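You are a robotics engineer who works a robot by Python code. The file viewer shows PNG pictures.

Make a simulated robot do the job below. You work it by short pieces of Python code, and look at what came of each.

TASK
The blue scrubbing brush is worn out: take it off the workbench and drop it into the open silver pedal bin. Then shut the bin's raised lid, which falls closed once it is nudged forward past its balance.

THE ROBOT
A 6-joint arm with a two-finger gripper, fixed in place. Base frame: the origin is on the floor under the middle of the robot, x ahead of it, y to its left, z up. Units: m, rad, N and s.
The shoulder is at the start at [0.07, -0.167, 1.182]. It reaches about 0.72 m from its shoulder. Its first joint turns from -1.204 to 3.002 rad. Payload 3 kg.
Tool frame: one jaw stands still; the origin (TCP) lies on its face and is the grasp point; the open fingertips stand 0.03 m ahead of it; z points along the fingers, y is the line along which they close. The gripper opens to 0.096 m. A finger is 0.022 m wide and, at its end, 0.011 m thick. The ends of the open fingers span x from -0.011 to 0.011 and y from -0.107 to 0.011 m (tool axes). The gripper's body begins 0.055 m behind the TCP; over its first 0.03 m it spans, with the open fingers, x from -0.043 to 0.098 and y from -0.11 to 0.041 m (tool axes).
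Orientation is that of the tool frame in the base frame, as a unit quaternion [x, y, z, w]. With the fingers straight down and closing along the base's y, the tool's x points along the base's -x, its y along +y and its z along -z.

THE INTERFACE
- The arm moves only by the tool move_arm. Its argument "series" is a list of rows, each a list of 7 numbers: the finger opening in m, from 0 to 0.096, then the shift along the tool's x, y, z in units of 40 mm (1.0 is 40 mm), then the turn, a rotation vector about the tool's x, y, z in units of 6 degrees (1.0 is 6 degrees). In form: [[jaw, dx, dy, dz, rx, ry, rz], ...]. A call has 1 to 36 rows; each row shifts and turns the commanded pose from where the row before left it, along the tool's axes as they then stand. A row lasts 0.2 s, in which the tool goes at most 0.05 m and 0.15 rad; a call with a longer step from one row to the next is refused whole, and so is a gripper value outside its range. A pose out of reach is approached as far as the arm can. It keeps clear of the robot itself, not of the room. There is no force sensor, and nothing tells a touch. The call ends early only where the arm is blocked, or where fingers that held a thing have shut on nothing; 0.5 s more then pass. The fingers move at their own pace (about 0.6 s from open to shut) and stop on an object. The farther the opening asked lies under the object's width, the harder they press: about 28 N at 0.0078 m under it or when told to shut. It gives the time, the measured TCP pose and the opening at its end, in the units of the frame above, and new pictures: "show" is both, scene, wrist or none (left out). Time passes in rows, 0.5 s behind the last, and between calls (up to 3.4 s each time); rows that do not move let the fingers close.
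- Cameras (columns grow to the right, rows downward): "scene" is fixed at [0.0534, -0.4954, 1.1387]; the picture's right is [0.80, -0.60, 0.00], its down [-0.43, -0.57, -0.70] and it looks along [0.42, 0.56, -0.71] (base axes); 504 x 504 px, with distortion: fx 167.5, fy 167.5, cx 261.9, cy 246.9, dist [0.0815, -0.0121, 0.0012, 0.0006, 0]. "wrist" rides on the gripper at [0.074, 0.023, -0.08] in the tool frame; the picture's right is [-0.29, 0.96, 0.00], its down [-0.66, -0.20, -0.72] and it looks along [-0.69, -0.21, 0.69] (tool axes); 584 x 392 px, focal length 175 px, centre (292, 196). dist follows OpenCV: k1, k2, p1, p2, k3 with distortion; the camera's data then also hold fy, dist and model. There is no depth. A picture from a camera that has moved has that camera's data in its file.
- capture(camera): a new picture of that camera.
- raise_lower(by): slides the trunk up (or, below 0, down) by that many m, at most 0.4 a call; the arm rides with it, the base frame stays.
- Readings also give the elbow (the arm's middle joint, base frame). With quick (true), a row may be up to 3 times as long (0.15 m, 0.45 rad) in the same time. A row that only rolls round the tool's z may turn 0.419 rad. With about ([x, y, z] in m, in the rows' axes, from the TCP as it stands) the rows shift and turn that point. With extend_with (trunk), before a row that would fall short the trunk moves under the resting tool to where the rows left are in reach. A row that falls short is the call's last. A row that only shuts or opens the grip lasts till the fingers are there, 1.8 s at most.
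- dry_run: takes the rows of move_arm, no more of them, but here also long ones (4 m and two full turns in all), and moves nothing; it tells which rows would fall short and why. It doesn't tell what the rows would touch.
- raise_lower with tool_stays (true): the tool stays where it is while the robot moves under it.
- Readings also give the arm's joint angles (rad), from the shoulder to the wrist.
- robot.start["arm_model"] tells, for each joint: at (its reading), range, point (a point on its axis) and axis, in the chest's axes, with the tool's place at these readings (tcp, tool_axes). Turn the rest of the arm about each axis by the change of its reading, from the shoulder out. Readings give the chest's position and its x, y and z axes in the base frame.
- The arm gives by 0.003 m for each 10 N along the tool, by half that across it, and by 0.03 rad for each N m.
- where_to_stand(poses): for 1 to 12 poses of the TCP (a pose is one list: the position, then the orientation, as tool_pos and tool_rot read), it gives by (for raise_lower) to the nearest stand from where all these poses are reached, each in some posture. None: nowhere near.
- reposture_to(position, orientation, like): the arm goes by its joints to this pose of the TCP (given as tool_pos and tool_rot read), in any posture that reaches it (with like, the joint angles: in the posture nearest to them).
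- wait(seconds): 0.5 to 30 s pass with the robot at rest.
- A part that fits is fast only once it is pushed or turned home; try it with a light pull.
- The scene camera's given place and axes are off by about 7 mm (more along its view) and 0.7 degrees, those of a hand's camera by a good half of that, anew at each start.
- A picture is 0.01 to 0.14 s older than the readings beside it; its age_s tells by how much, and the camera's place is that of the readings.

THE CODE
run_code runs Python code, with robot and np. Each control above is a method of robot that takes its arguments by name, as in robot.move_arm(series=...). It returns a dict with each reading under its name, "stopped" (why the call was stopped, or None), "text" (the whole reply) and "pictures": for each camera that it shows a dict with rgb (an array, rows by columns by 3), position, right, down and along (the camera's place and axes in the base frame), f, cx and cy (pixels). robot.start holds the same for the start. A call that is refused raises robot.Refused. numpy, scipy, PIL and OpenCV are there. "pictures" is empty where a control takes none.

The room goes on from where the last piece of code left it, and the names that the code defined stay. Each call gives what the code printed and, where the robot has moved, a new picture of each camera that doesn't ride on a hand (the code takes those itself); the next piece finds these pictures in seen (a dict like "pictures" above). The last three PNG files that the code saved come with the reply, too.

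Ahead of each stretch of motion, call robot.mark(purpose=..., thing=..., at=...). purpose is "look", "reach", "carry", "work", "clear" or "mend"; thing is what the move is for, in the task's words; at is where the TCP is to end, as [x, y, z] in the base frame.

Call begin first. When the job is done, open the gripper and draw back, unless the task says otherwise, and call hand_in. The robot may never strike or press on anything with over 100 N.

Request:
begin()

```text
The code runs in /workdir/runs/start0.
time_s: 0.0
tool_pos: [0.4328, -0.2839, 0.8396]
tool_rot: [0.0, 1.0, 0.0, -0.001]
finger_gap: 0.0959
joint angles: [0.339, 0.218, 0.0, 1.651, 0.225, -1.988, 0.017]
elbow: [0.1797, -0.2269, 0.9466]
trunk travel left (down, up): [-0.759, 0.181]
chest position: [0.0011, -0.0015, 1.182]
chest axes: [[1.0, 0.0, -0.0007], [0.0, 1.0, 0.0018], [0.0007, -0.0018, 1.0]]
at 0 s; pictures: scene
```

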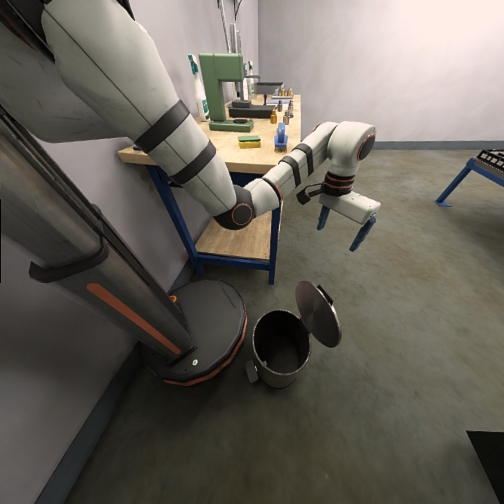

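```python
from PIL import Image
import cv2, json
print({k:v for k,v in robot.start.items() if k not in('pictures',)})
s=robot.capture(camera='scene'); w=robot.capture(camera='wrist')
print(s['text']); print(w['text'])
S=s['pictures']['scene']; W=w['pictures']['wrist']
for P in (S,W): print({k:v for k,v in P.items() if k!='rgb'})
def crop(P,box,sc,name):
    im=Image.fromarray(np.asarray(P['rgb']).astype(np.uint8)).crop(box)
    im=im.resize((im.width*sc,im.height*sc),Image.BICUBIC); im.save(name)
crop(S,(190,70,330,200),7,'a.png')
crop(S,(230,265,360,400),7,'b.png')
crop(W,(0,0,584,392),2,'c.png')
```

```text
{'stopped': None, 'text': 'time_s: 0.0\ntool_pos: [0.4328, -0.2839, 0.8396]\ntool_rot: [0.0, 1.0, 0.0, -0.001]\nfinger_gap: 0.0959\njoint angles: [0.339, 0.218, 0.0, 1.651, 0.225, -1.988, 0.017]\nelbow: [0.1797, -0.2269, 0.9466]\ntrunk travel left (down, up): [-0.759, 0.181]\nchest position: [0.0011, -0.0015, 1.182]\nchest axes: [[1.0, 0.0, -0.0007], [0.0, 1.0, 0.0018], [0.0007, -0.0018, 1.0]]', 'time_s': 0.0, 'tool_pos': [0.4328, -0.2839, 0.8396], 'tool_rot': [0.0, 1.0, 0.0, -0.001], 'finger_gap': 0.0959, 'joint angles': [0.339, 0.218, 0.0, 1.651, 0.225, -1.988, 0.017], 'elbow': [0.1797, -0.2269, 0.9466], 'trunk travel left (down, up)': [-0.759, 0.181], 'chest position': [0.0011, -0.0015, 1.182], 'chest axes': [[1.0, 0.0, -0.0007], [0.0, 1.0, 0.0018], [0.0007, -0.0018, 1.0]], 'arm_model': {'at': [0.33807, 0.21904, 0.0, 1.65091, 0.2248, -1.98723, 0.01815], 'range': [[-1.15192, 2.96706], [-0.40143, 2.56563], [0.0, 0.0], [0.03491, 2.51327], [-2.86234, 2.86234], [-2.00713, 2.00713], [-3.00197, 3.00197]], 'point': [[0.0692, -0.1005, 0.0002], [0.0692, -0.1648, 0.0003], [0.0948, -0.1821, -0.0722], [0.1804, -0.2223, -0.2321], [0.2678, -0.2268, -0.2228], [0.4314, -0.2805,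 -0.1506], [0.4315, -0.2806, -0.2056]], 'axis': [[0.0, -1.0, 0.0018], [-0.9432, -0.0006, -0.3323], [0.0, 0.0, 0.0], [-0.0722, -0.9757, 0.2067], [0.9142, 0.0181, 0.4049], [0.0185, -0.9998, 0.003], [0.0005, -0.003, -1.0]], 'slides': [False, False, False, False, False, False, False], 'tcp': [0.4315, -0.281, -0.3406], 'tool_axes': [[-1.0, -0.0004, -0.0005], [-0.0004, 1.0, -0.003], [0.0005, -0.003, -1.0]]}}
taken
taken
{'position': array([ 0.0534, -0.4954,  1.1387]), 'right': array([ 0.8019, -0.5974,  0.    ]), 'down': array([-0.4258, -0.5715, -0.7014]), 'along': array([ 0.4191,  0.5625, -0.7127]), 'f': 167.5, 'cx': 261.9, 'cy': 246.9, 'fy': 167.5, 'dist': array([ 0.0815, -0.0121,  0.0012,  0.0006,  0.    ]), 'model': 'radial', 'age_s': 0.033}
{'position': array([ 0.3575, -0.2609,  0.9182]), 'right': array([ 2.944e-01,  9.557e-01, -6.000e-04]), 'down': array([ 0.6623, -0.2036,  0.7211]), 'along': array([ 0.689 , -0.2127, -0.6929]), 'f': 174.8, 'cx': 292.0, 'cy': 196.0, 'age_s': 0.032}
at 0 s; pictures: a.png, b.png, c.png
```

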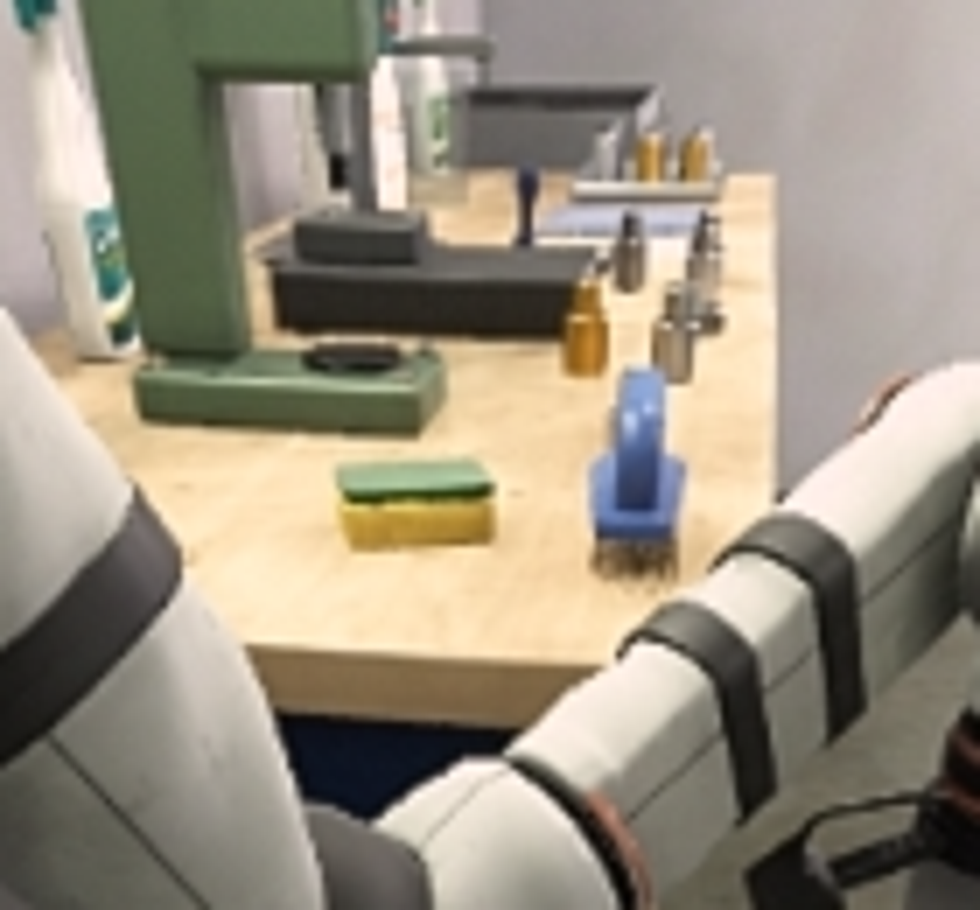

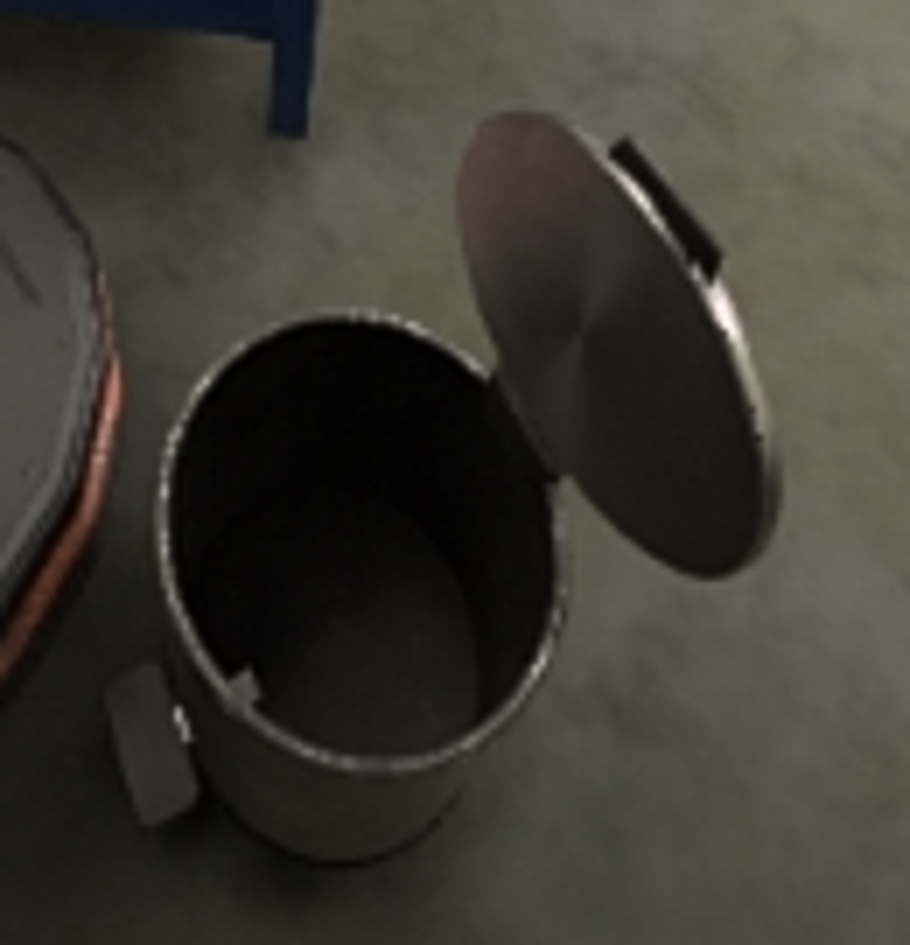

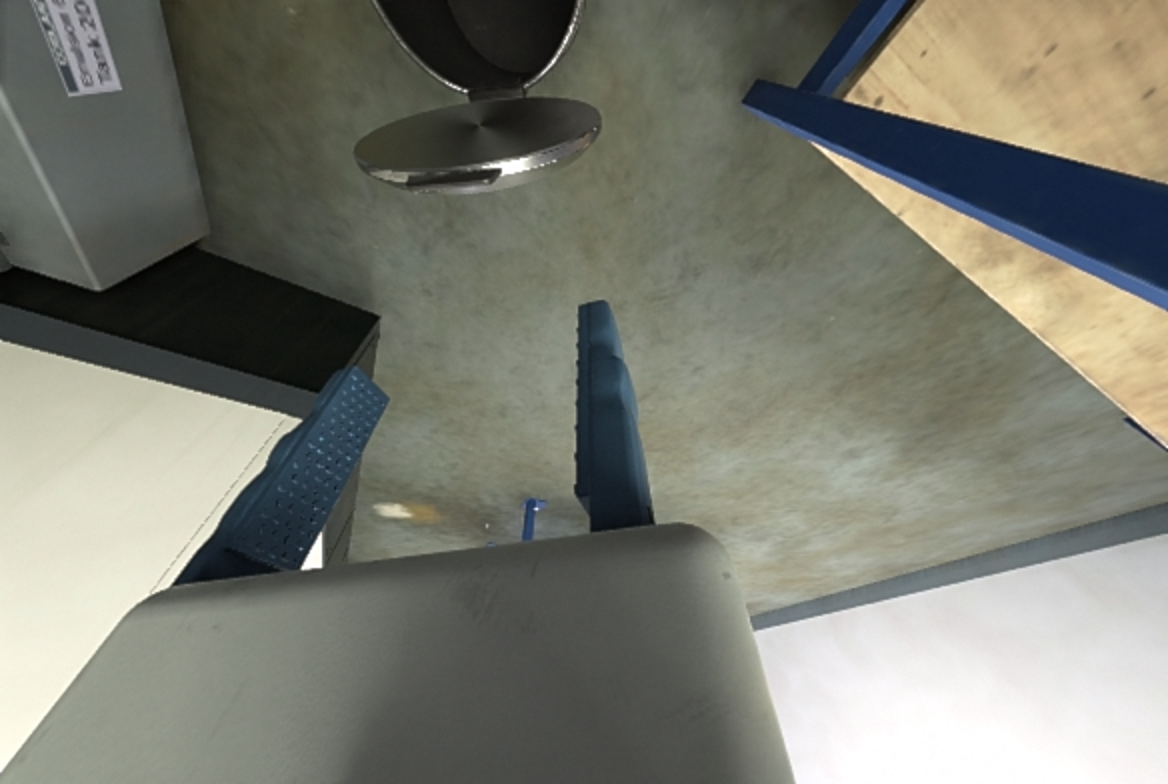

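```python
from scipy.spatial.transform import Rotation as R
from scipy.optimize import least_squares
np.set_printoptions(precision=4,suppress=True)
def KD(P):
    K=np.array([[P['f'],0,P['cx']],[0,P.get('fy',P['f']),P['cy']],[0,0,1.]])
    return K,np.array(P.get('dist',np.zeros(5)),float)
def Rm(P): return np.array([P['right'],P['down'],P['along']]).T
def ray(P,u,v):
    K,D=KD(P)
    x=cv2.undistortPointsIter(np.array([[[u,v]]],float),K,D,None,None,(3,100,1e-9))[0,0]
    d=Rm(P)@np.array([x[0],x[1],1]); return np.array(P['position']),d/np.linalg.norm(d)
def proj(P,X):
    K,D=KD(P); X=np.atleast_2d(X).astype(float)
    c=(X-np.array(P['position']))@Rm(P)
    return cv2.projectPoints(c,np.zeros(3),np.zeros(3),K,D)[0][:,0]
def atz(P,u,v,z):
    o,d=ray(P,u,v); return o+d*(z-o[2])/d[2]
def tri(*obs):
    A=np.zeros((3,3));b=np.zeros(3);rs=[ray(*o) for o in obs]
    for o,d in rs:
        M=np.eye(3)-np.outer(d,d);A+=M;b+=M@o
    X=np.linalg.solve(A,b)
    return X,[np.linalg.norm(np.cross(X-o,d)) for o,d in rs]
def sb(x,y): return (230+x/7-.5,265+y/7-.5)
def sa(x,y): return (190+x/7-.5,70+y/7-.5)
print('leg',atz(S,*sb(305,138),0),atz(S,*sb(272,135),0),atz(W,371,51,0),atz(W,378,39.5,0))
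print('hinge',tri((S,*sb(495,375)),(W,262,46)),tri((S,*sb(555,480)),(W,234.5,47.5)))
print('tab',tri((S,*sb(627,138)),(W,250,86)),tri((S,*sb(722,255)),(W,203,90)))
print('tcp',proj(S,[[0.4328,-0.2839+.005,0.8096],[0.4328,-0.2839-.101,0.8096]]))
for z in (0.75,0.8,0.85,0.9):
    print(z,'edge',atz(S,*sa(776,175),z),atz(S,*sa(776,500),z),atz(S,*sa(250,648),z),atz(S,*sa(600,662),z),'brush',atz(S,*sa(635,578),z))
crop(S,(100,0,404,304),4,'a.png')
crop(W,(160,0,320,110),7,'b.png')
crop(S,(0,0,504,504),2,'c.png')
```

```text
leg [0.5491 0.0243 0.    ] [0.522  0.0492 0.    ] [0.5514 0.0151 0.    ] [0.5227 0.0407 0.    ]
hinge (array([ 0.3866, -0.3472,  0.3481]), [np.float64(0.0020836648941776094), np.float64(0.002083664894177483)]) (array([ 0.3688, -0.4128,  0.3522]), [np.float64(0.0021447738251616742), np.float64(0.002144773825161677)])
tab (array([ 0.4149, -0.3487,  0.6077]), [np.float64(0.0037370766305866734), np.float64(0.003737076630586757)]) (array([ 0.3965, -0.4178,  0.6146]), [np.float64(0.00274427791100326), np.float64(0.0027442779110033173)])
tcp [[319.3448 229.0468]
 [351.4198 249.2583]]
0.75 edge [3.5351 2.8606 0.75  ] [1.2368 0.5801 0.75  ] [0.5419 0.5431 0.75  ] [0.7733 0.3344 0.75  ] brush [0.9403 0.4811 0.75  ]
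0.8 edge [3.0872 2.4289 0.8   ] [1.0846 0.4418 0.8   ] [0.4791 0.4095 0.8   ] [0.6807 0.2277 0.8   ] brush [0.8262 0.3555 0.8   ]
0.85 edge [2.6394 1.9972 0.85  ] [0.9324 0.3034 0.85  ] [0.4162 0.2759 0.85  ] [0.5881 0.121  0.85  ] brush [0.7121 0.2299 0.85  ]
0.9 edge [2.1915 1.5655 0.9   ] [0.7801 0.1651 0.9   ] [0.3534 0.1423 0.9   ] [0.4955 0.0142 0.9   ] brush [0.598  0.1043 0.9   ]
at 0 s; pictures: a.png, b.png, c.png
```

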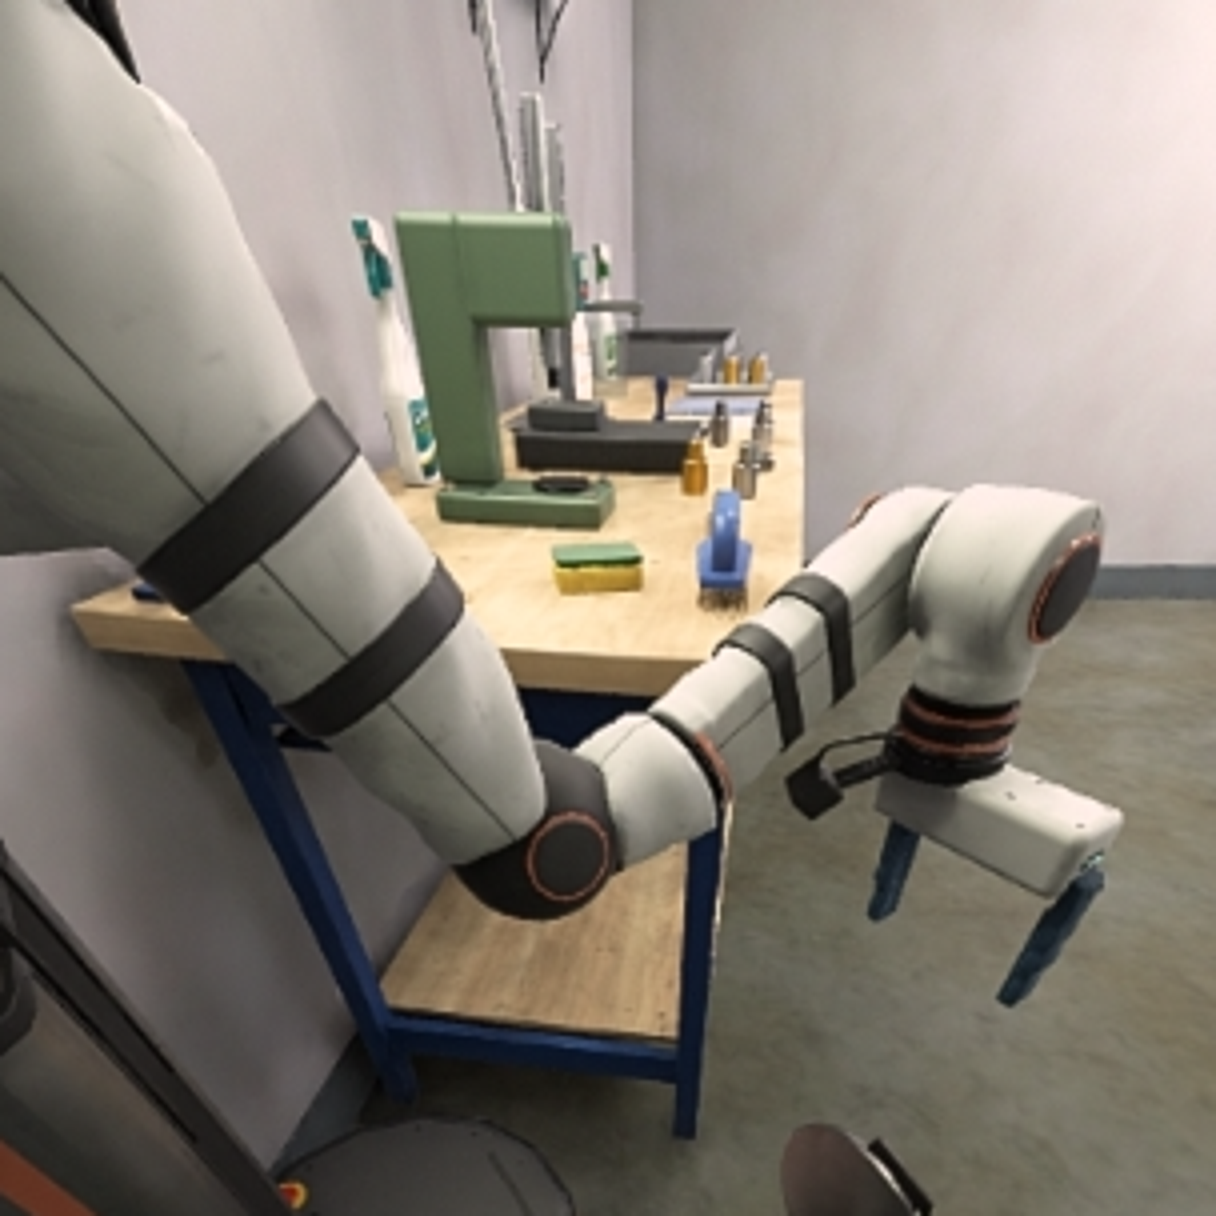

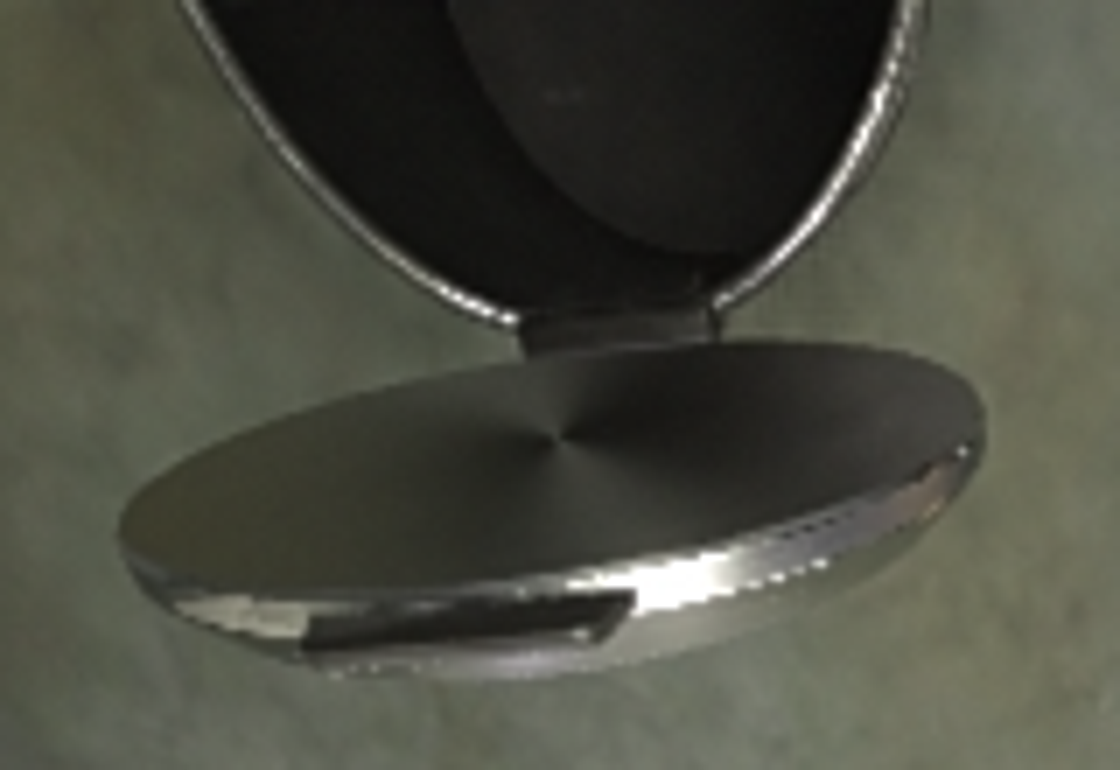

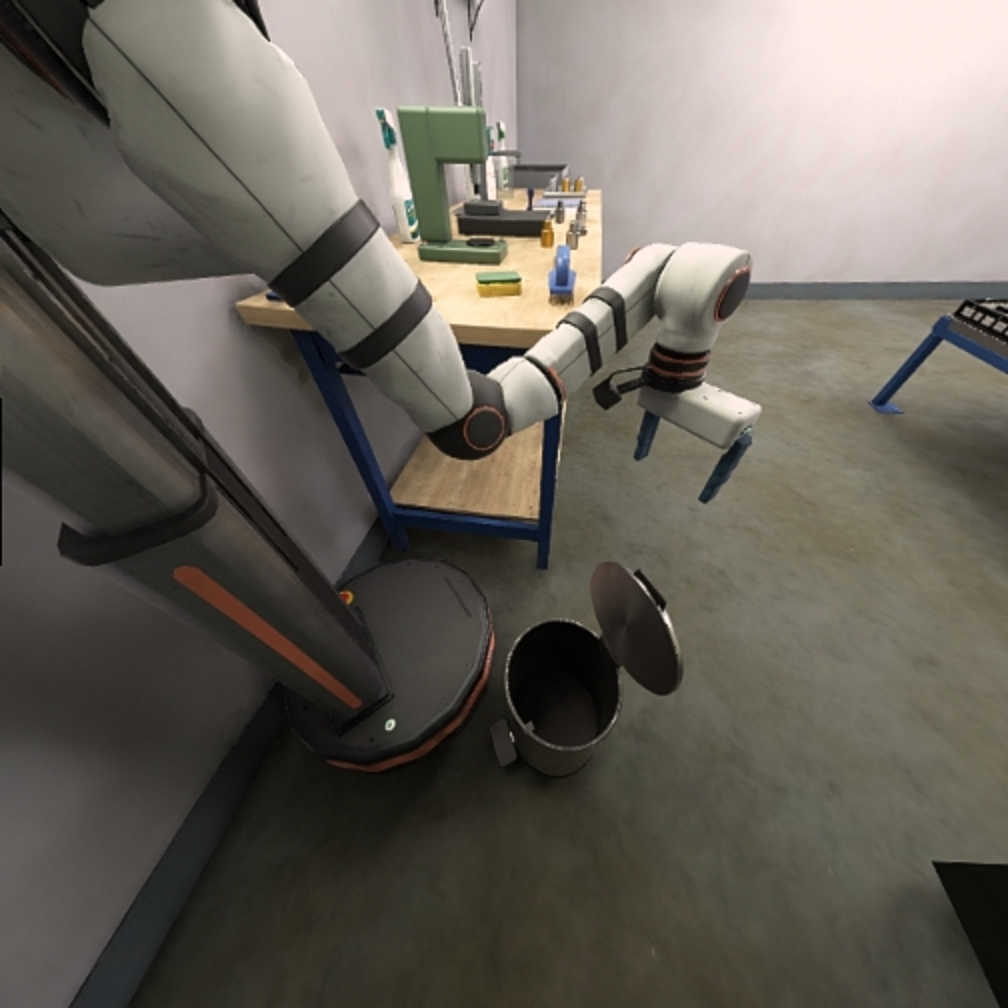

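```python
def s4(x,y): return (100+x/4-.5,y/4-.5)
a=np.radians(44.8);U=np.array([np.cos(a),np.sin(a),0]);V=np.array([np.sin(a),-np.cos(a),0])
uv=lambda p:np.array([p@U,p@V,p[2]])
print('legs',uv(atz(S,*sb(305,138),0)),uv(atz(S,*s4(390,1101),0)),uv(atz(S,*s4(412,1103),0)))
for z in (0.88,0.9,0.92,0.94,0.96):
    print(z,uv(atz(S,*s4(70,607),z)),uv(atz(S,*sa(776,500),z)),uv(atz(S,*sa(776,175),z)),uv(atz(S,*sa(600,662),z)),'brush',atz(S,*sa(635,578),z),'w',np.linalg.norm(atz(S,*sa(595,578),z)-atz(S,*sa(677,580),z)),'sponge',np.linalg.norm(atz(S,*sa(347,550),z)-atz(S,*sa(494,543),z)))
def wb(x,y): return (160+x/7-.5,y/7-.5)
rimS=[sb(*p) for p in [(350,316),(270,330),(205,385),(170,455),(165,550),(190,645),(290,740),(390,768),(470,745),(540,665),(560,560),(420,332),(470,362)]]
rimW=[wb(*p) for p in [(190,5),(235,85),(290,160),(380,250),(470,305),(750,285),(830,205),(880,105),(910,10)]]
def res(p):
    return [np.linalg.norm(atz(P,*q,p[2])[:2]-p[:2])-p[3] for P,L in((S,rimS),(W,rimW)) for q in L]
r=least_squares(res,[0.26,-0.35,0.35,0.12]);print(r.x,np.abs(r.fun).max())
print('lid centre',tri((S,*sb(583,330)),(W,*wb(560,438))))
crop(S,(262,112,300,160),20,'a.png')
```

```text
legs [0.4068 0.3697 0.    ] [ 0.4066 -0.2502  0.    ] [ 0.4079 -0.2048  0.    ]
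0.88 [ 0.4229 -0.3546  0.88  ] [0.7521 0.4362 0.88  ] [2.907  0.4371 0.88  ] [0.418  0.3349 0.88  ] brush [0.6437 0.1545 0.88  ] w 0.054153283316491316 sponge 0.1036779813220336
0.9 [ 0.3661 -0.2971  0.9   ] [0.6699 0.4326 0.9   ] [2.6582 0.4334 0.9   ] [0.3616 0.3391 0.9   ] brush [0.598  0.1043 0.9   ] w 0.04996671328815795 sponge 0.09566267546026049
0.92 [ 0.3094 -0.2396  0.92  ] [0.5877 0.4289 0.92  ] [2.4094 0.4297 0.92  ] [0.3052 0.3433 0.92  ] brush [0.5524 0.054  0.92  ] w 0.045780143259824824 sponge 0.08764736959848748
0.94 [ 0.2526 -0.1821  0.94  ] [0.5055 0.4253 0.94  ] [2.1606 0.4259 0.94  ] [0.2489 0.3475 0.94  ] brush [0.5068 0.0038 0.94  ] w 0.041593573231491585 sponge 0.07963206373671457
0.96 [ 0.1959 -0.1246  0.96  ] [0.4233 0.4217 0.96  ] [1.9118 0.4222 0.96  ] [0.1925 0.3517 0.96  ] brush [ 0.4611 -0.0465  0.96  ] w 0.037407003203158186 sponge 0.07161675787494161
[ 0.261  -0.3537  0.3472  0.1207] 0.003566488356030753
lid centre (array([ 0.39  , -0.3822,  0.4768]), [np.float64(0.0007538817327931049), np.float64(0.0007538817327932274)])
at 0 s; pictures: a.png
```

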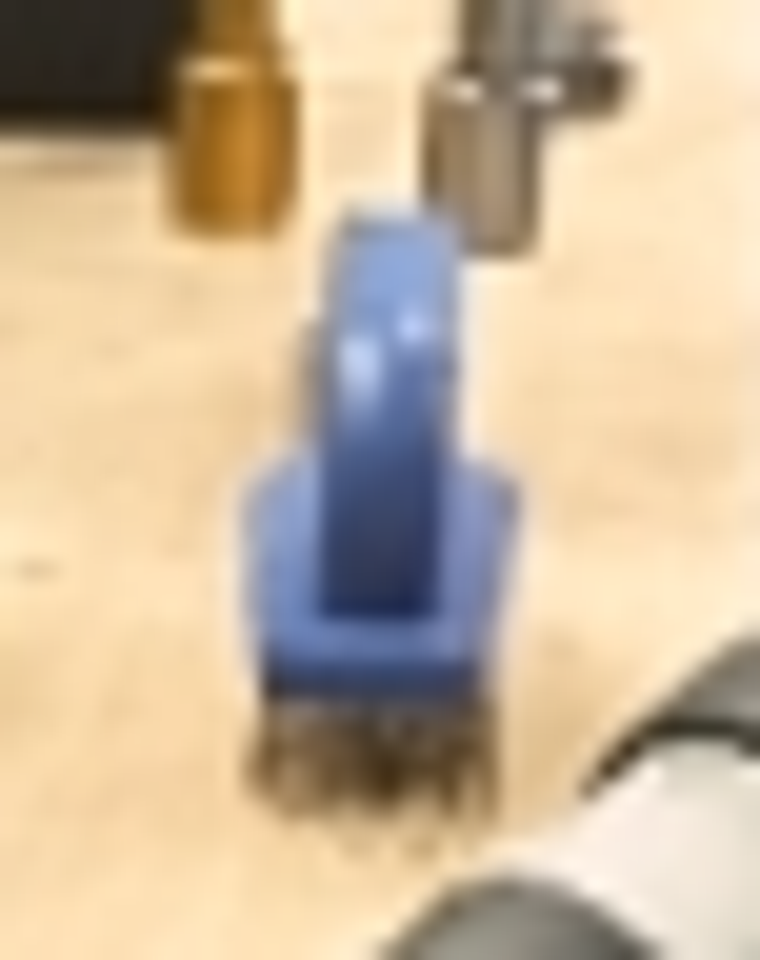

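```python
AM=robot.start['arm_model'];q0=np.array(AM['at']);rng=np.array(AM['range']);idx=[0,1,3,4,5,6]
CA=np.array(robot.start['chest axes']).T
def fk(q,ch=np.array([0.0011,-0.0015,1.182]),allp=False):
    Rr=np.eye(3);t=np.zeros(3);pts=[]
    for i in range(7):
        p=np.array(AM['point'][i]);pts.append(ch+CA@(Rr@p+t))
        Ri=R.from_rotvec(np.array(AM['axis'][i])*(q[i]-q0[i])).as_matrix()
        t=t+Rr@(p-Ri@p);Rr=Rr@Ri
    P=ch+CA@(Rr@np.array(AM['tcp'])+t);M=CA@Rr@np.array(AM['tool_axes']).T
    return (P,M,np.array(pts)) if allp else (P,M)
def ik(P,M,qs,ch=np.array([0.0011,-0.0015,1.182])):
    def full(x):
        q=np.zeros(7);q[idx]=x;return q
    def f(x):
        p,m=fk(full(x),ch);return np.r_[p-P,0.3*R.from_matrix(m@M.T).as_rotvec()]
    r=least_squares(f,np.clip(np.array(qs)[idx],rng[idx,0]+1e-3,rng[idx,1]-1e-3),bounds=(rng[idx,0],rng[idx,1]))
    return full(r.x),np.linalg.norm(r.fun)
DOWN=np.diag([-1.,1,-1])
def ori(yaw,tilt,roll=0):
    return R.from_euler('z',yaw,degrees=True).as_matrix()@R.from_euler('y',-tilt,degrees=True).as_matrix()@DOWN@R.from_euler('z',roll,degrees=True).as_matrix()
for tilt in (35,40,45,50,55,60):
    M=ori(45,tilt);P=np.array([0.625,0.155,0.97])
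    q,e=ik(P,M,q0);print(tilt,q,round(e,4),fk(q,allp=True)[2][[3,5]].ravel())
    print(robot.where_to_stand(poses=[list(P)+list(R.from_matrix(M).as_quat())])['text'])
for P,M in [([0.55,-0.05,1.06],ori(35,40)),([0.58,-0.1,1.05],ori(30,40)),([0.54,0.06,1.06],ori(45,45))]:
    q,e=ik(np.array(P),M,q0);print(P,q,round(e,4),fk(q,allp=True)[2][[3,5]].ravel())
```

```text
35 [ 1.4514 -0.4014  0.      0.0567  0.3937 -0.9604 -0.575 ] 0.0777 [ 0.3136 -0.0638  1.1806  0.5709 -0.0091  1.115 ]
by: None
40 [ 1.4476 -0.4014  0.      0.0349  0.4497 -0.8765 -0.6281] 0.0711 [ 0.3135 -0.0638  1.1797  0.5685 -0.0082  1.1047]
by: None
45 [ 1.4298 -0.4014  0.      0.0349  0.5086 -0.8011 -0.6879] 0.0653 [ 0.3135 -0.0638  1.1753  0.5661 -0.0067  1.0929]
by: None
50 [ 1.4098 -0.4014  0.      0.0349  0.5822 -0.7238 -0.7634] 0.0603 [ 0.3133 -0.0638  1.1705  0.5629 -0.0047  1.0796]
by: None
55 [ 1.3878 -0.4014  0.      0.0349  0.676  -0.6455 -0.8601] 0.0557 [ 0.313  -0.0638  1.1651  0.5587 -0.0017  1.0648]
by: -0.2
60 [ 1.3641 -0.4014  0.      0.0349  0.7973 -0.5686 -0.985 ] 0.051 [ 0.3125 -0.0638  1.1594  0.5531  0.0026  1.0485]
by: -0.2
[0.55, -0.05, 1.06] [ 0.7711 -0.4014  0.      1.7352 -0.0154 -1.8938 -0.4314] 0.0025 [ 0.2585 -0.0638  1.0279  0.4515 -0.1226  1.2056]
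[0.58, -0.1, 1.05] [ 0.8009 -0.2217  0.      1.653   0.112  -1.8157 -0.3511] 0.0 [ 0.2734 -0.1086  1.0235  0.4742 -0.1611  1.1955]
[0.54, 0.06, 1.06] [ 0.8444 -0.4014  0.      1.5425  0.2441 -1.7832 -0.4821] 0.0649 [ 0.2693 -0.0638  1.0421  0.4917 -0.0956  1.1925]
at 0 s; pictures: scene
```

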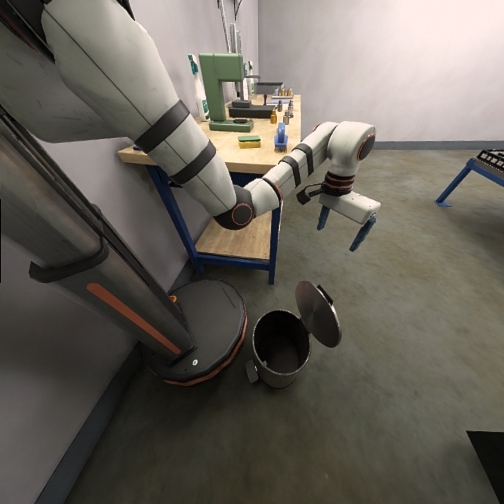

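```python
rs=np.random.default_rng(0)
def multi(P,M,dz=0,n=25):
    out=[]
    for k in range(n):
        q,e=ik(np.array(P),M,rs.uniform(rng[:,0],rng[:,1]),np.array([0.0011,-0.0015,1.182+dz]))
        if not any(np.abs(q-o[1]).max()<0.05 for o in out): out.append((e,q))
    return sorted(out,key=lambda o:o[0])
for e,q in multi([0.625,0.155,0.97],ori(45,55),-0.2)[:4]: print(round(e,4),q)
pose=lambda P,M:[float(x) for x in list(P)+list(R.from_matrix(M).as_quat())]
for P in ([0.625,0.155,0.97],[0.61,0.135,0.97],[0.58,0.10,0.98]):
  for yaw in (45,):
    print(P,yaw,[(t,r,robot.where_to_stand(poses=[pose(P,ori(yaw,t,r))])['by']) for t in (30,40,50,60,70,80) for r in (0,180)])
import inspect
try: print(inspect.signature(robot.dry_run))
except Exception as e: print(e)
def row(P0,M0,P1,M1,jaw):
    return [float(jaw)]+[float(x) for x in np.r_[M0.T@(np.array(P1)-P0)/0.04,np.degrees(R.from_matrix(M0.T@M1).as_rotvec())/6]]
P0=np.array(robot.start['tool_pos']);M0=R.from_quat(robot.start['tool_rot']).as_matrix()
print(robot.dry_run(series=[row(P0,M0,[0.625,0.155,0.97],ori(45,55),0.096)])['text'])
print(robot.dry_run(series=[row(P0,M0,[0.54,0.06,1.06],ori(45,45),0.096)])['text'])
```

```text
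0.0 [ 1.319  -0.3611  0.      0.7826 -2.8266  1.2429  2.7038]
0.0584 [ 1.8225 -0.4014  0.      0.0349  0.5953 -0.9966 -0.5121]
0.1518 [ 1.6882 -0.4014  0.      0.3314 -2.8623  1.1551 -3.002 ]
0.1775 [ 1.3098 -0.4014  0.      0.8004  2.8623  1.1718  2.934 ]
[0.625, 0.155, 0.97] 45 [(30, 0, None), (30, 180, None), (40, 0, None), (40, 180, None), (50, 0, None), (50, 180, None), (60, 0, -0.2), (60, 180, -0.2), (70, 0, -0.2), (70, 180, -0.2), (80, 0, -0.3), (80, 180, -0.3)]
[0.61, 0.135, 0.97] 45 [(30, 0, None), (30, 180, None), (40, 0, None), (40, 180, None), (50, 0, -0.2), (50, 180, -0.2), (60, 0, -0.2), (60, 180, -0.2), (70, 0, -0.2), (70, 180, -0.2), (80, 0, -0.3), (80, 180, -0.3)]
[0.58, 0.1, 0.98] 45 [(30, 0, None), (30, 180, None), (40, 0, None), (40, 180, None), (50, 0, -0.2), (50, 180, -0.2), (60, 0, -0.2), (60, 180, -0.2), (70, 0, -0.2), (70, 180, -0.2), (80, 0, -0.3), (80, 180, -0.3)]
(**given)
would fall short: row 1 (row 1: the arm would meet the robot's body; short by 0.338 m and 0.838 rad; the last pose is in reach with the trunk moved by -0.15 m; with extend_with the robot looks for a place from which the rows are in reach)
would fall short: row 1 (row 1: joint 5 at its end (1 is at the shoulder); short by 0.377 m and 0.977 rad; the last pose is in reach with the trunk moved by -0.1 m; with extend_with the robot looks for a place from which the rows are in reach)
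at 0 s; pictures: scene
```

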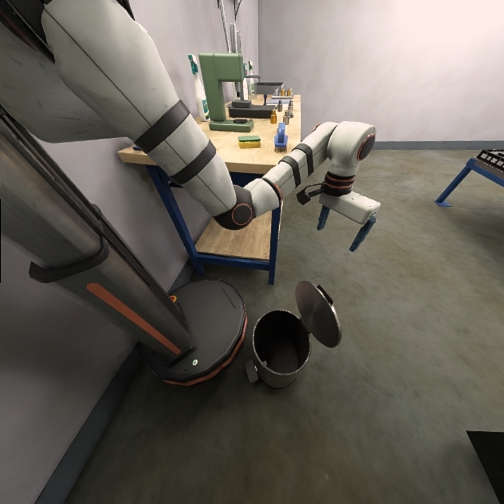

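```python
chz=lambda dz:np.array([0.0011,-0.0015,1.182+dz])
for P in ([0.662,0.146,0.98],[0.63,0.11,0.98],[0.58,0.06,1.03]):
  for dz in (0,-0.1,-0.15,-0.2,-0.25):
    for t in (45,55,65):
      for seed in ([1.3,-0.3,0,0.8,-2.8,1.2,-0.4],[1.3,-0.3,0,0.8,2.8,1.2,0.4]):
        q,e=ik(np.array(P),ori(45,t,180),seed,chz(dz))
        if e<0.015: print(P,dz,t,q.round(2),round(e,3),fk(q,chz(dz),True)[2][3].round(2))
```

```text
[0.662, 0.146, 0.98] 0 55 [ 1.26 -0.31  0.    0.09 -2.5   0.59 -0.93] 0.003 [ 0.32 -0.09  1.13]
[0.662, 0.146, 0.98] 0 65 [ 1.05 -0.31  0.    0.35 -2.33  0.55 -1.11] 0.0 [ 0.3  -0.09  1.08]
[0.662, 0.146, 0.98] -0.1 45 [ 1.51 -0.32  0.    0.14 -2.76  0.94 -0.58] 0.013 [ 0.32 -0.08  1.1 ]
[0.662, 0.146, 0.98] -0.1 55 [ 1.32 -0.31  0.    0.41 -2.7   0.91 -0.64] 0.0 [ 0.32 -0.09  1.05]
[0.662, 0.146, 0.98] -0.1 65 [ 1.11 -0.31  0.    0.66 -2.61  0.83 -0.74] 0.0 [ 0.31 -0.09  1.  ]
[0.662, 0.146, 0.98] -0.15 55 [ 1.47 -0.3   0.    0.3  -2.68  0.94 -0.6 ] 0.0 [ 0.32 -0.09  1.04]
[0.662, 0.146, 0.98] -0.15 65 [ 1.22 -0.31  0.    0.66 -2.64  0.92 -0.65] 0.0 [ 0.31 -0.09  0.97]
[0.662, 0.146, 0.98] -0.2 55 [ 1.67 -0.3   0.    0.11 -2.62  0.93 -0.6 ] 0.005 [ 0.32 -0.09  1.03]
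[0.662, 0.146, 0.98] -0.2 65 [ 1.37 -0.3   0.    0.58 -2.63  0.96 -0.59] 0.0 [ 0.32 -0.09  0.96]
[0.662, 0.146, 0.98] -0.25 65 [ 1.59 -0.29  0.    0.36 -2.57  0.94 -0.58] 0.0 [ 0.32 -0.09  0.96]
[0.63, 0.11, 0.98] 0 45 [ 0.98 -0.29  0.    0.77 -2.86  1.12 -0.64] 0.0 [ 0.3  -0.09  1.07]
[0.63, 0.11, 0.98] 0 55 [ 0.84 -0.28  0.    0.91 -2.73  0.99 -0.74] 0.0 [ 0.28 -0.09  1.03]
[0.63, 0.11, 0.98] 0 65 [ 0.74 -0.27  0.    0.94 -2.54  0.83 -0.91] 0.0 [ 0.26 -0.1   1.01]
[0.63, 0.11, 0.98] -0.1 45 [ 1.17 -0.29  0.    0.81 -2.86  1.32 -0.53] 0.0 [ 0.31 -0.09  1.01]
[0.63, 0.11, 0.98] -0.1 55 [ 1.01 -0.29  0.    1.   -2.78  1.22 -0.58] 0.0 [ 0.3  -0.09  0.97]
[0.63, 0.11, 0.98] -0.1 65 [ 0.89 -0.28  0.    1.1  -2.66  1.07 -0.68] 0.0 [ 0.28 -0.09  0.94]
[0.63, 0.11, 0.98] -0.15 45 [ 1.32 -0.28  0.    0.74 -2.84  1.37 -0.49] 0.0 [ 0.32 -0.09  1.  ]
[0.63, 0.11, 0.98] -0.15 55 [ 1.14 -0.28  0.    0.97 -2.78  1.29 -0.52] 0.0 [ 0.31 -0.09  0.95]
[0.63, 0.11, 0.98] -0.15 65 [ 1.   -0.28  0.    1.1  -2.68  1.16 -0.59] 0.0 [ 0.3  -0.09  0.92]
[0.63, 0.11, 0.98] -0.2 45 [ 1.51 -0.27  0.    0.57 -2.79  1.38 -0.46] 0.0 [ 0.32 -0.1   0.99]
[0.63, 0.11, 0.98] -0.2 55 [ 1.29 -0.27  0.    0.88 -2.75  1.34 -0.48] 0.0 [ 0.32 -0.1   0.94]
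[0.63, 0.11, 0.98] -0.2 65 [ 1.14 -0.27  0.    1.06 -2.68  1.22 -0.52] 0.0 [ 0.31 -0.1   0.9 ]
[0.63, 0.11, 0.98] -0.25 45 [ 1.83 -0.25  0.    0.12 -2.7   1.25 -0.51] 0.003 [ 0.31 -0.1   1.02]
[0.63, 0.11, 0.98] -0.25 55 [ 1.48 -0.25  0.    0.72 -2.72  1.35 -0.45] 0.0 [ 0.33 -0.1   0.94]
[0.63, 0.11, 0.98] -0.25 65 [ 1.3  -0.26  0.    0.96 -2.67  1.26 -0.47] 0.0 [ 0.32 -0.1   0.89]
[0.58, 0.06, 1.03] 0 45 [ 0.78 -0.24  0.    1.36 -2.86  1.52 -0.59] 0.0 [ 0.27 -0.1   1.02]
[0.58, 0.06, 1.03] 0 55 [ 0.67 -0.22  0.    1.44 -2.73  1.36 -0.64] 0.0 [ 0.25 -0.11  1.  ]
[0.58, 0.06, 1.03] 0 65 [ 0.57 -0.2   0.    1.48 -2.58  1.17 -0.73] 0.0 [ 0.23 -0.11  0.98]
[0.58, 0.06, 1.03] -0.1 45 [ 1.05 -0.23  0.    1.3  -2.83  1.69 -0.47] 0.0 [ 0.31 -0.11  0.98]
[0.58, 0.06, 1.03] -0.1 55 [ 0.93 -0.22  0.    1.43 -2.74  1.56 -0.5 ] 0.0 [ 0.29 -0.11  0.95]
[0.58, 0.06, 1.03] -0.1 65 [ 0.81 -0.2   0.    1.52 -2.64  1.39 -0.54] 0.0 [ 0.28 -0.11  0.92]
[0.58, 0.06, 1.03] -0.15 45 [ 1.21 -0.22  0.    1.21 -2.8   1.74 -0.42] 0.0 [ 0.32 -0.11  0.97]
[0.58, 0.06, 1.03] -0.15 55 [ 1.08 -0.21  0.    1.37 -2.72  1.62 -0.43] 0.0 [ 0.31 -0.11  0.94]
[0.58, 0.06, 1.03] -0.15 65 [ 0.96 -0.2   0.    1.48 -2.64  1.47 -0.46] 0.0 [ 0.3  -0.12  0.91]
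[0.58, 0.06, 1.03] -0.2 45 [ 1.39 -0.2   0.    1.07 -2.76  1.76 -0.39] 0.0 [ 0.33 -0.11  0.96]
[0.58, 0.06, 1.03] -0.2 55 [ 1.25 -0.19  0.    1.26 -2.7   1.66 -0.38] 0.0 [ 0.32 -0.12  0.93]
[0.58, 0.06, 1.03] -0.2 65 [ 1.12 -0.18  0.    1.4  -2.63  1.52 -0.4 ] 0.0 [ 0.31 -0.12  0.89]
[0.58, 0.06, 1.03] -0.25 45 [ 1.6  -0.18  0.    0.86 -2.72  1.74 -0.37] 0.0 [ 0.33 -0.12  0.97]
[0.58, 0.06, 1.03] -0.25 55 [ 1.43 -0.18  0.    1.1  -2.66  1.67 -0.35] 0.0 [ 0.33 -0.12  0.92]
[0.58, 0.06, 1.03] -0.25 65 [ 1.29 -0.17  0.    1.28 -2.61  1.55 -0.35] 0.0 [ 0.33 -0.12  0.89]
at 0 s; pictures: none, as the robot has not moved
```

```python
HP=np.array([[x,y,0.03] for x in(-.011,.011) for y in (-.107,.011)]+[[x,y,z] for x in(-.043,.098) for y in(-.11,.041) for z in(-.055,-.10)])
def bench_d(p):
    u,v,z=uv(p);return np.linalg.norm([max(0.34-u,0),max(v-0.44,0),max(z-0.91,0)])
def simj(qa,qb,dz=0,n=11):
    Pa=fk(qa,chz(dz))[0];Pb=fk(qb,chz(dz))[0];d=(Pb-Pa)
    for s_ in np.linspace(0,1,n):
        p,m,pts=fk(qa+(qb-qa)*s_,chz(dz),True)
        t=np.clip((p-Pa)@d/(d@d),0,1)
        print(round(s_,2),p.round(3),m[:,2].round(2),'dev',round(np.linalg.norm(p-Pa-t*d),3),'bench',round(min(bench_d(p+m@h) for h in HP),3))
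for P,M in [([0.57,0.05,1.04],ori(45,60,180)),([0.54,0.0,1.06],ori(45,60,180))]:
    q,e=ik(np.array(P),M,[0.7,-0.2,0,1.4,-2.7,1.3,-0.7]);print(P,q,e);simj(q0,q)
```

```text
[0.57, 0.05, 1.04] [ 0.6039 -0.1887  0.      1.5427 -2.6483  1.3241 -0.653 ] 4.5633341010182806e-10
0.0 [ 0.432 -0.282  0.841] [-0. -0. -1.] dev 0.0 bench 0.185
0.1 [ 0.495 -0.315  0.875] [ 0.33 -0.24 -0.91] dev 0.078 bench 0.192
0.2 [ 0.544 -0.34   0.939] [ 0.59 -0.45 -0.66] dev 0.155 bench 0.205
0.3 [ 0.577 -0.342  1.022] [ 0.77 -0.56 -0.31] dev 0.223 bench 0.217
0.4 [ 0.594 -0.31   1.107] [ 0.86 -0.51  0.06] dev 0.269 bench 0.224
0.5 [ 0.599 -0.248  1.175] [ 0.88 -0.31  0.35] dev 0.284 bench 0.224
0.6 [ 0.599 -0.165  1.211] [ 0.87 -0.    0.49] dev 0.264 bench 0.217
0.7 [ 0.596 -0.078  1.208] [0.84 0.32 0.44] dev 0.213 bench 0.204
0.8 [ 0.593 -0.005  1.17 ] [0.8  0.57 0.21] dev 0.143 bench 0.185
0.9 [0.585 0.039 1.108] [ 0.73  0.67 -0.14] dev 0.071 bench 0.157
1.0 [0.57 0.05 1.04] [ 0.61  0.61 -0.5 ] dev 0.0 bench 0.105
[0.54, 0.0, 1.06] [ 0.5637 -0.0211  0.      1.7377 -2.4971  1.4503 -0.5621] 2.006615744358701e-09
0.0 [ 0.432 -0.282  0.841] [-0. -0. -1.] dev 0.0 bench 0.185
0.1 [ 0.497 -0.319  0.881] [ 0.36 -0.24 -0.9 ] dev 0.084 bench 0.196
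0.2 [ 0.546 -0.347  0.954] [ 0.64 -0.45 -0.63] dev 0.166 bench 0.218
0.3 [ 0.575 -0.35   1.046] [ 0.81 -0.54 -0.24] dev 0.234 bench 0.237
0.4 [ 0.583 -0.318  1.138] [ 0.87 -0.47  0.15] dev 0.276 bench 0.251
0.5 [ 0.578 -0.256  1.209] [ 0.86 -0.24  0.45] dev 0.283 bench 0.255
0.6 [ 0.568 -0.174  1.243] [0.82 0.08 0.57] dev 0.254 bench 0.249
0.7 [ 0.559 -0.093  1.236] [0.77 0.41 0.49] dev 0.2 bench 0.234
0.8 [ 0.554 -0.029  1.193] [0.74 0.64 0.23] dev 0.137 bench 0.213
0.9 [0.55  0.002 1.128] [ 0.69  0.71 -0.13] dev 0.069 bench 0.177
1.0 [0.54 0.   1.06] [ 0.61  0.61 -0.5 ] dev 0.0 bench 0.125
at 0 s; pictures: none, as the robot has not moved
```

```python
for P,M in [([0.54,-0.12,1.06],ori(40,75,180)),([0.56,-0.14,1.06],ori(35,85,180)),([0.56,-0.14,1.06],ori(30,90,180))]:
    q,e=ik(np.array(P),M,[0.3,0,0,1.7,-2.3,0.9,-0.7]);print(P,q,e);simj(q0,q)
```

```text
[0.54, -0.12, 1.06] [ 0.3617  0.4622  0.      1.7219 -1.8952  0.9675 -0.6715] 4.6473238801161585e-08
0.0 [ 0.432 -0.282  0.841] [-0. -0. -1.] dev 0.0 bench 0.185
0.1 [ 0.482 -0.33   0.87 ] [ 0.29 -0.23 -0.93] dev 0.074 bench 0.208
0.2 [ 0.522 -0.37   0.925] [ 0.54 -0.44 -0.72] dev 0.144 bench 0.232
0.3 [ 0.55  -0.392  0.998] [ 0.72 -0.56 -0.41] dev 0.202 bench 0.252
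0.4 [ 0.566 -0.387  1.075] [ 0.83 -0.56 -0.07] dev 0.237 bench 0.265
0.5 [ 0.572 -0.354  1.142] [ 0.88 -0.42  0.22] dev 0.244 bench 0.269
0.6 [ 0.571 -0.299  1.185] [ 0.9  -0.17  0.41] dev 0.221 bench 0.264
0.7 [ 0.567 -0.235  1.196] [0.88 0.13 0.45] dev 0.18 bench 0.252
0.8 [ 0.561 -0.175  1.174] [0.86 0.4  0.32] dev 0.128 bench 0.231
0.9 [ 0.552 -0.134  1.125] [0.81 0.58 0.07] dev 0.067 bench 0.199
1.0 [ 0.54 -0.12  1.06] [ 0.74  0.62 -0.26] dev 0.0 bench 0.132
[0.56, -0.14, 1.06] [ 0.3089  0.4292  0.      1.6319 -1.735   0.7293 -0.8832] 7.1279749899023175e-12
0.0 [ 0.432 -0.282  0.841] [-0. -0. -1.] dev 0.0 bench 0.185
0.1 [ 0.476 -0.326  0.862] [ 0.26 -0.21 -0.94] dev 0.064 bench 0.205
0.2 [ 0.513 -0.365  0.905] [ 0.48 -0.41 -0.78] dev 0.125 bench 0.224
0.3 [ 0.541 -0.391  0.963] [ 0.66 -0.55 -0.52] dev 0.176 bench 0.24
0.4 [ 0.561 -0.395  1.027] [ 0.78 -0.58 -0.23] dev 0.209 bench 0.251
0.5 [ 0.573 -0.375  1.087] [ 0.86 -0.5   0.05] dev 0.22 bench 0.255
0.6 [ 0.579 -0.334  1.132] [ 0.91 -0.31  0.27] dev 0.205 bench 0.252
0.7 [ 0.581 -0.279  1.153] [ 0.93 -0.06  0.37] dev 0.169 bench 0.244
0.8 [ 0.579 -0.221  1.146] [0.92 0.21 0.33] dev 0.12 bench 0.23
0.9 [ 0.572 -0.172  1.113] [0.89 0.43 0.17] dev 0.063 bench 0.195
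1.0 [ 0.56 -0.14  1.06] [ 0.82  0.57 -0.09] dev 0.0 bench 0.136
[0.56, -0.14, 1.06] [ 0.2485  0.3789  0.      1.6649 -1.7379  0.5836 -0.9299] 8.555900278727825e-11
0.0 [ 0.432 -0.282  0.841] [-0. -0. -1.] dev 0.0 bench 0.185
0.1 [ 0.472 -0.323  0.859] [ 0.24 -0.2  -0.95] dev 0.059 bench 0.203
0.2 [ 0.506 -0.361  0.897] [ 0.45 -0.4  -0.8 ] dev 0.116 bench 0.219
0.3 [ 0.532 -0.386  0.949] [ 0.62 -0.54 -0.56] dev 0.165 bench 0.233
0.4 [ 0.552 -0.392  1.009] [ 0.75 -0.6  -0.28] dev 0.197 bench 0.242
0.5 [ 0.564 -0.376  1.066] [ 0.84 -0.54 -0.01] dev 0.21 bench 0.246
0.6 [ 0.572 -0.339  1.11 ] [ 0.9  -0.39  0.21] dev 0.199 bench 0.243
0.7 [ 0.575 -0.288  1.135] [ 0.93 -0.16  0.33] dev 0.166 bench 0.235
0.8 [ 0.575 -0.231  1.134] [0.94 0.1  0.34] dev 0.118 bench 0.223
0.9 [ 0.57  -0.179  1.107] [0.92 0.33 0.22] dev 0.062 bench 0.187
1.0 [ 0.56 -0.14  1.06] [0.87 0.5  0.  ] dev 0.0 bench 0.126
at 0 s; pictures: none, as the robot has not moved
```

```python
P1=np.array([0.53,-0.07,1.08]);M1=ori(45,68,180)
q1,e=ik(P1,M1,[0.3,0,0,1.7,-2.3,0.9,-0.7]);print(q1,e)
robot.mark(purpose='reach',thing='blue scrubbing brush',at=P1.tolist())
try:
    st=robot.reposture_to(position=P1.tolist(),orientation=pose(P1,M1)[3:],like=q1.tolist());print(st['text'])
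    W1=robot.capture(camera='wrist')['pictures']['wrist'];crop(W1,(0,0,584,392),2,'a.png')
except robot.Refused as ex: print('refused',ex)
```

```text
[ 0.5016  0.3035  0.      1.7781 -2.1109  1.2659 -0.5474] 3.0432042621397163e-10
time_s: 5.0
tool_pos: [0.5298, -0.07, 1.0797]
tool_rot: [0.766, 0.317, 0.517, -0.213]
finger_gap: 0.0959
joint angles: [0.501, 0.295, 0.0, 1.785, -2.124, 1.271, -0.543]
elbow: [0.2109, -0.2474, 0.9732]
trunk travel left (down, up): [-0.759, 0.181]
chest position: [0.0012, -0.001, 1.182]
chest axes: [[1.0, 0.0, -0.0008], [0.0, 1.0, 0.0014], [0.0008, -0.0014, 1.0]]
at 5 s; pictures: scene, a.png
```

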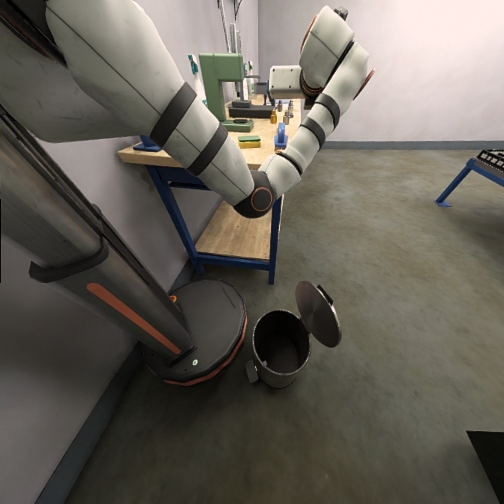

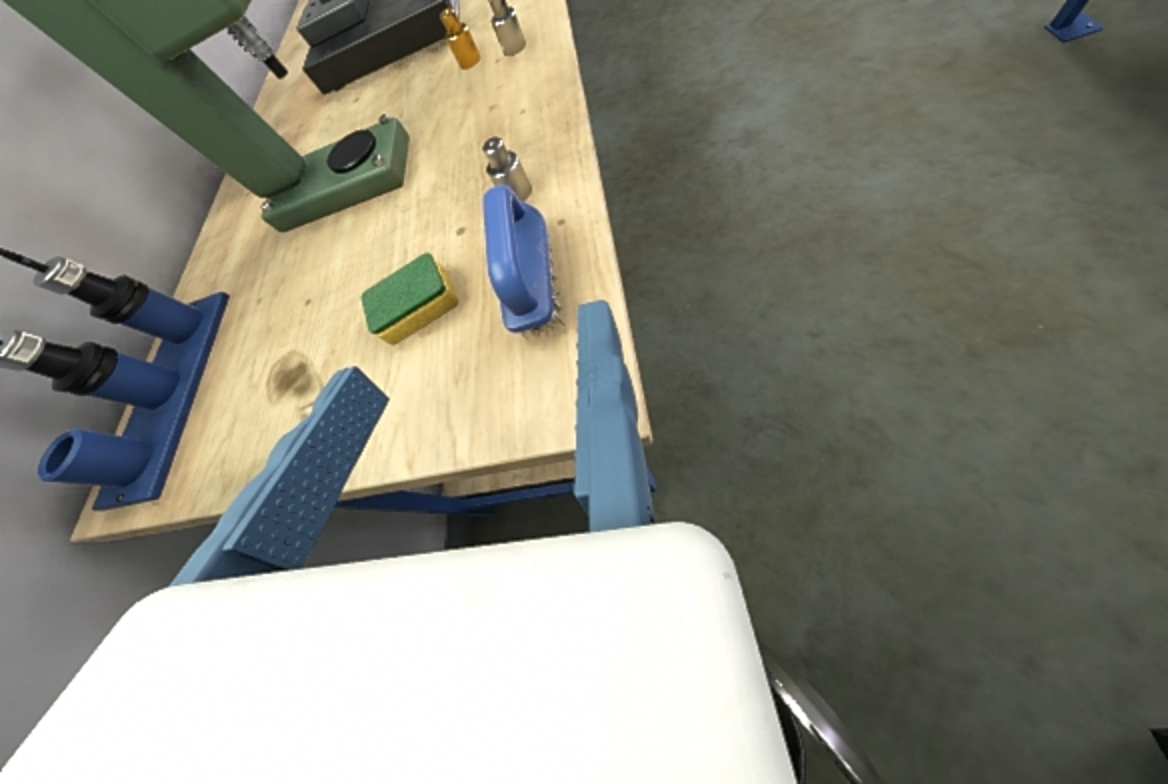

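```python
crop(W1,(170,60,300,185),8,'a.png')
print({k:v for k,v in W1.items() if k!='rgb'})
print('bench corner L',tri((S,*s4(70,607)),(W1,35,270)))
print('sponge br',tri((S,*sa(494,543)),(W1,228.5,151)),tri((S,*sa(347,550)),(W1,196,172)))
print('press',tri((S,*sa(420,437)),(W1,201,92.5)))
print('corner R',atz(W1,325,217,0.9))
```

```text
{'position': array([ 0.5117, -0.1176,  1.1781]), 'right': array([ 0.597 , -0.7557, -0.2692]), 'down': array([-0.7929, -0.5049, -0.3411]), 'along': array([ 0.1218,  0.4172, -0.9006]), 'f': 174.8, 'cx': 292.0, 'cy': 196.0, 'age_s': 0.033}
bench corner L (array([0.051 , 0.437 , 0.9061]), [np.float64(0.0018055123211051266), np.float64(0.001805512321105113)])
sponge br (array([0.5535, 0.1914, 0.9078]), [np.float64(0.0013119203648257385), np.float64(0.0013119203648259195)]) (array([0.4731, 0.2332, 0.9054]), [np.float64(0.0017937806406983132), np.float64(0.0017937806406983262)])
press (array([0.6448, 0.4089, 0.9131]), [np.float64(3.374218689471267e-05), np.float64(3.37421868947541e-05)])
corner R [ 0.5507 -0.0577  0.9   ]
at 5 s; pictures: a.png
```

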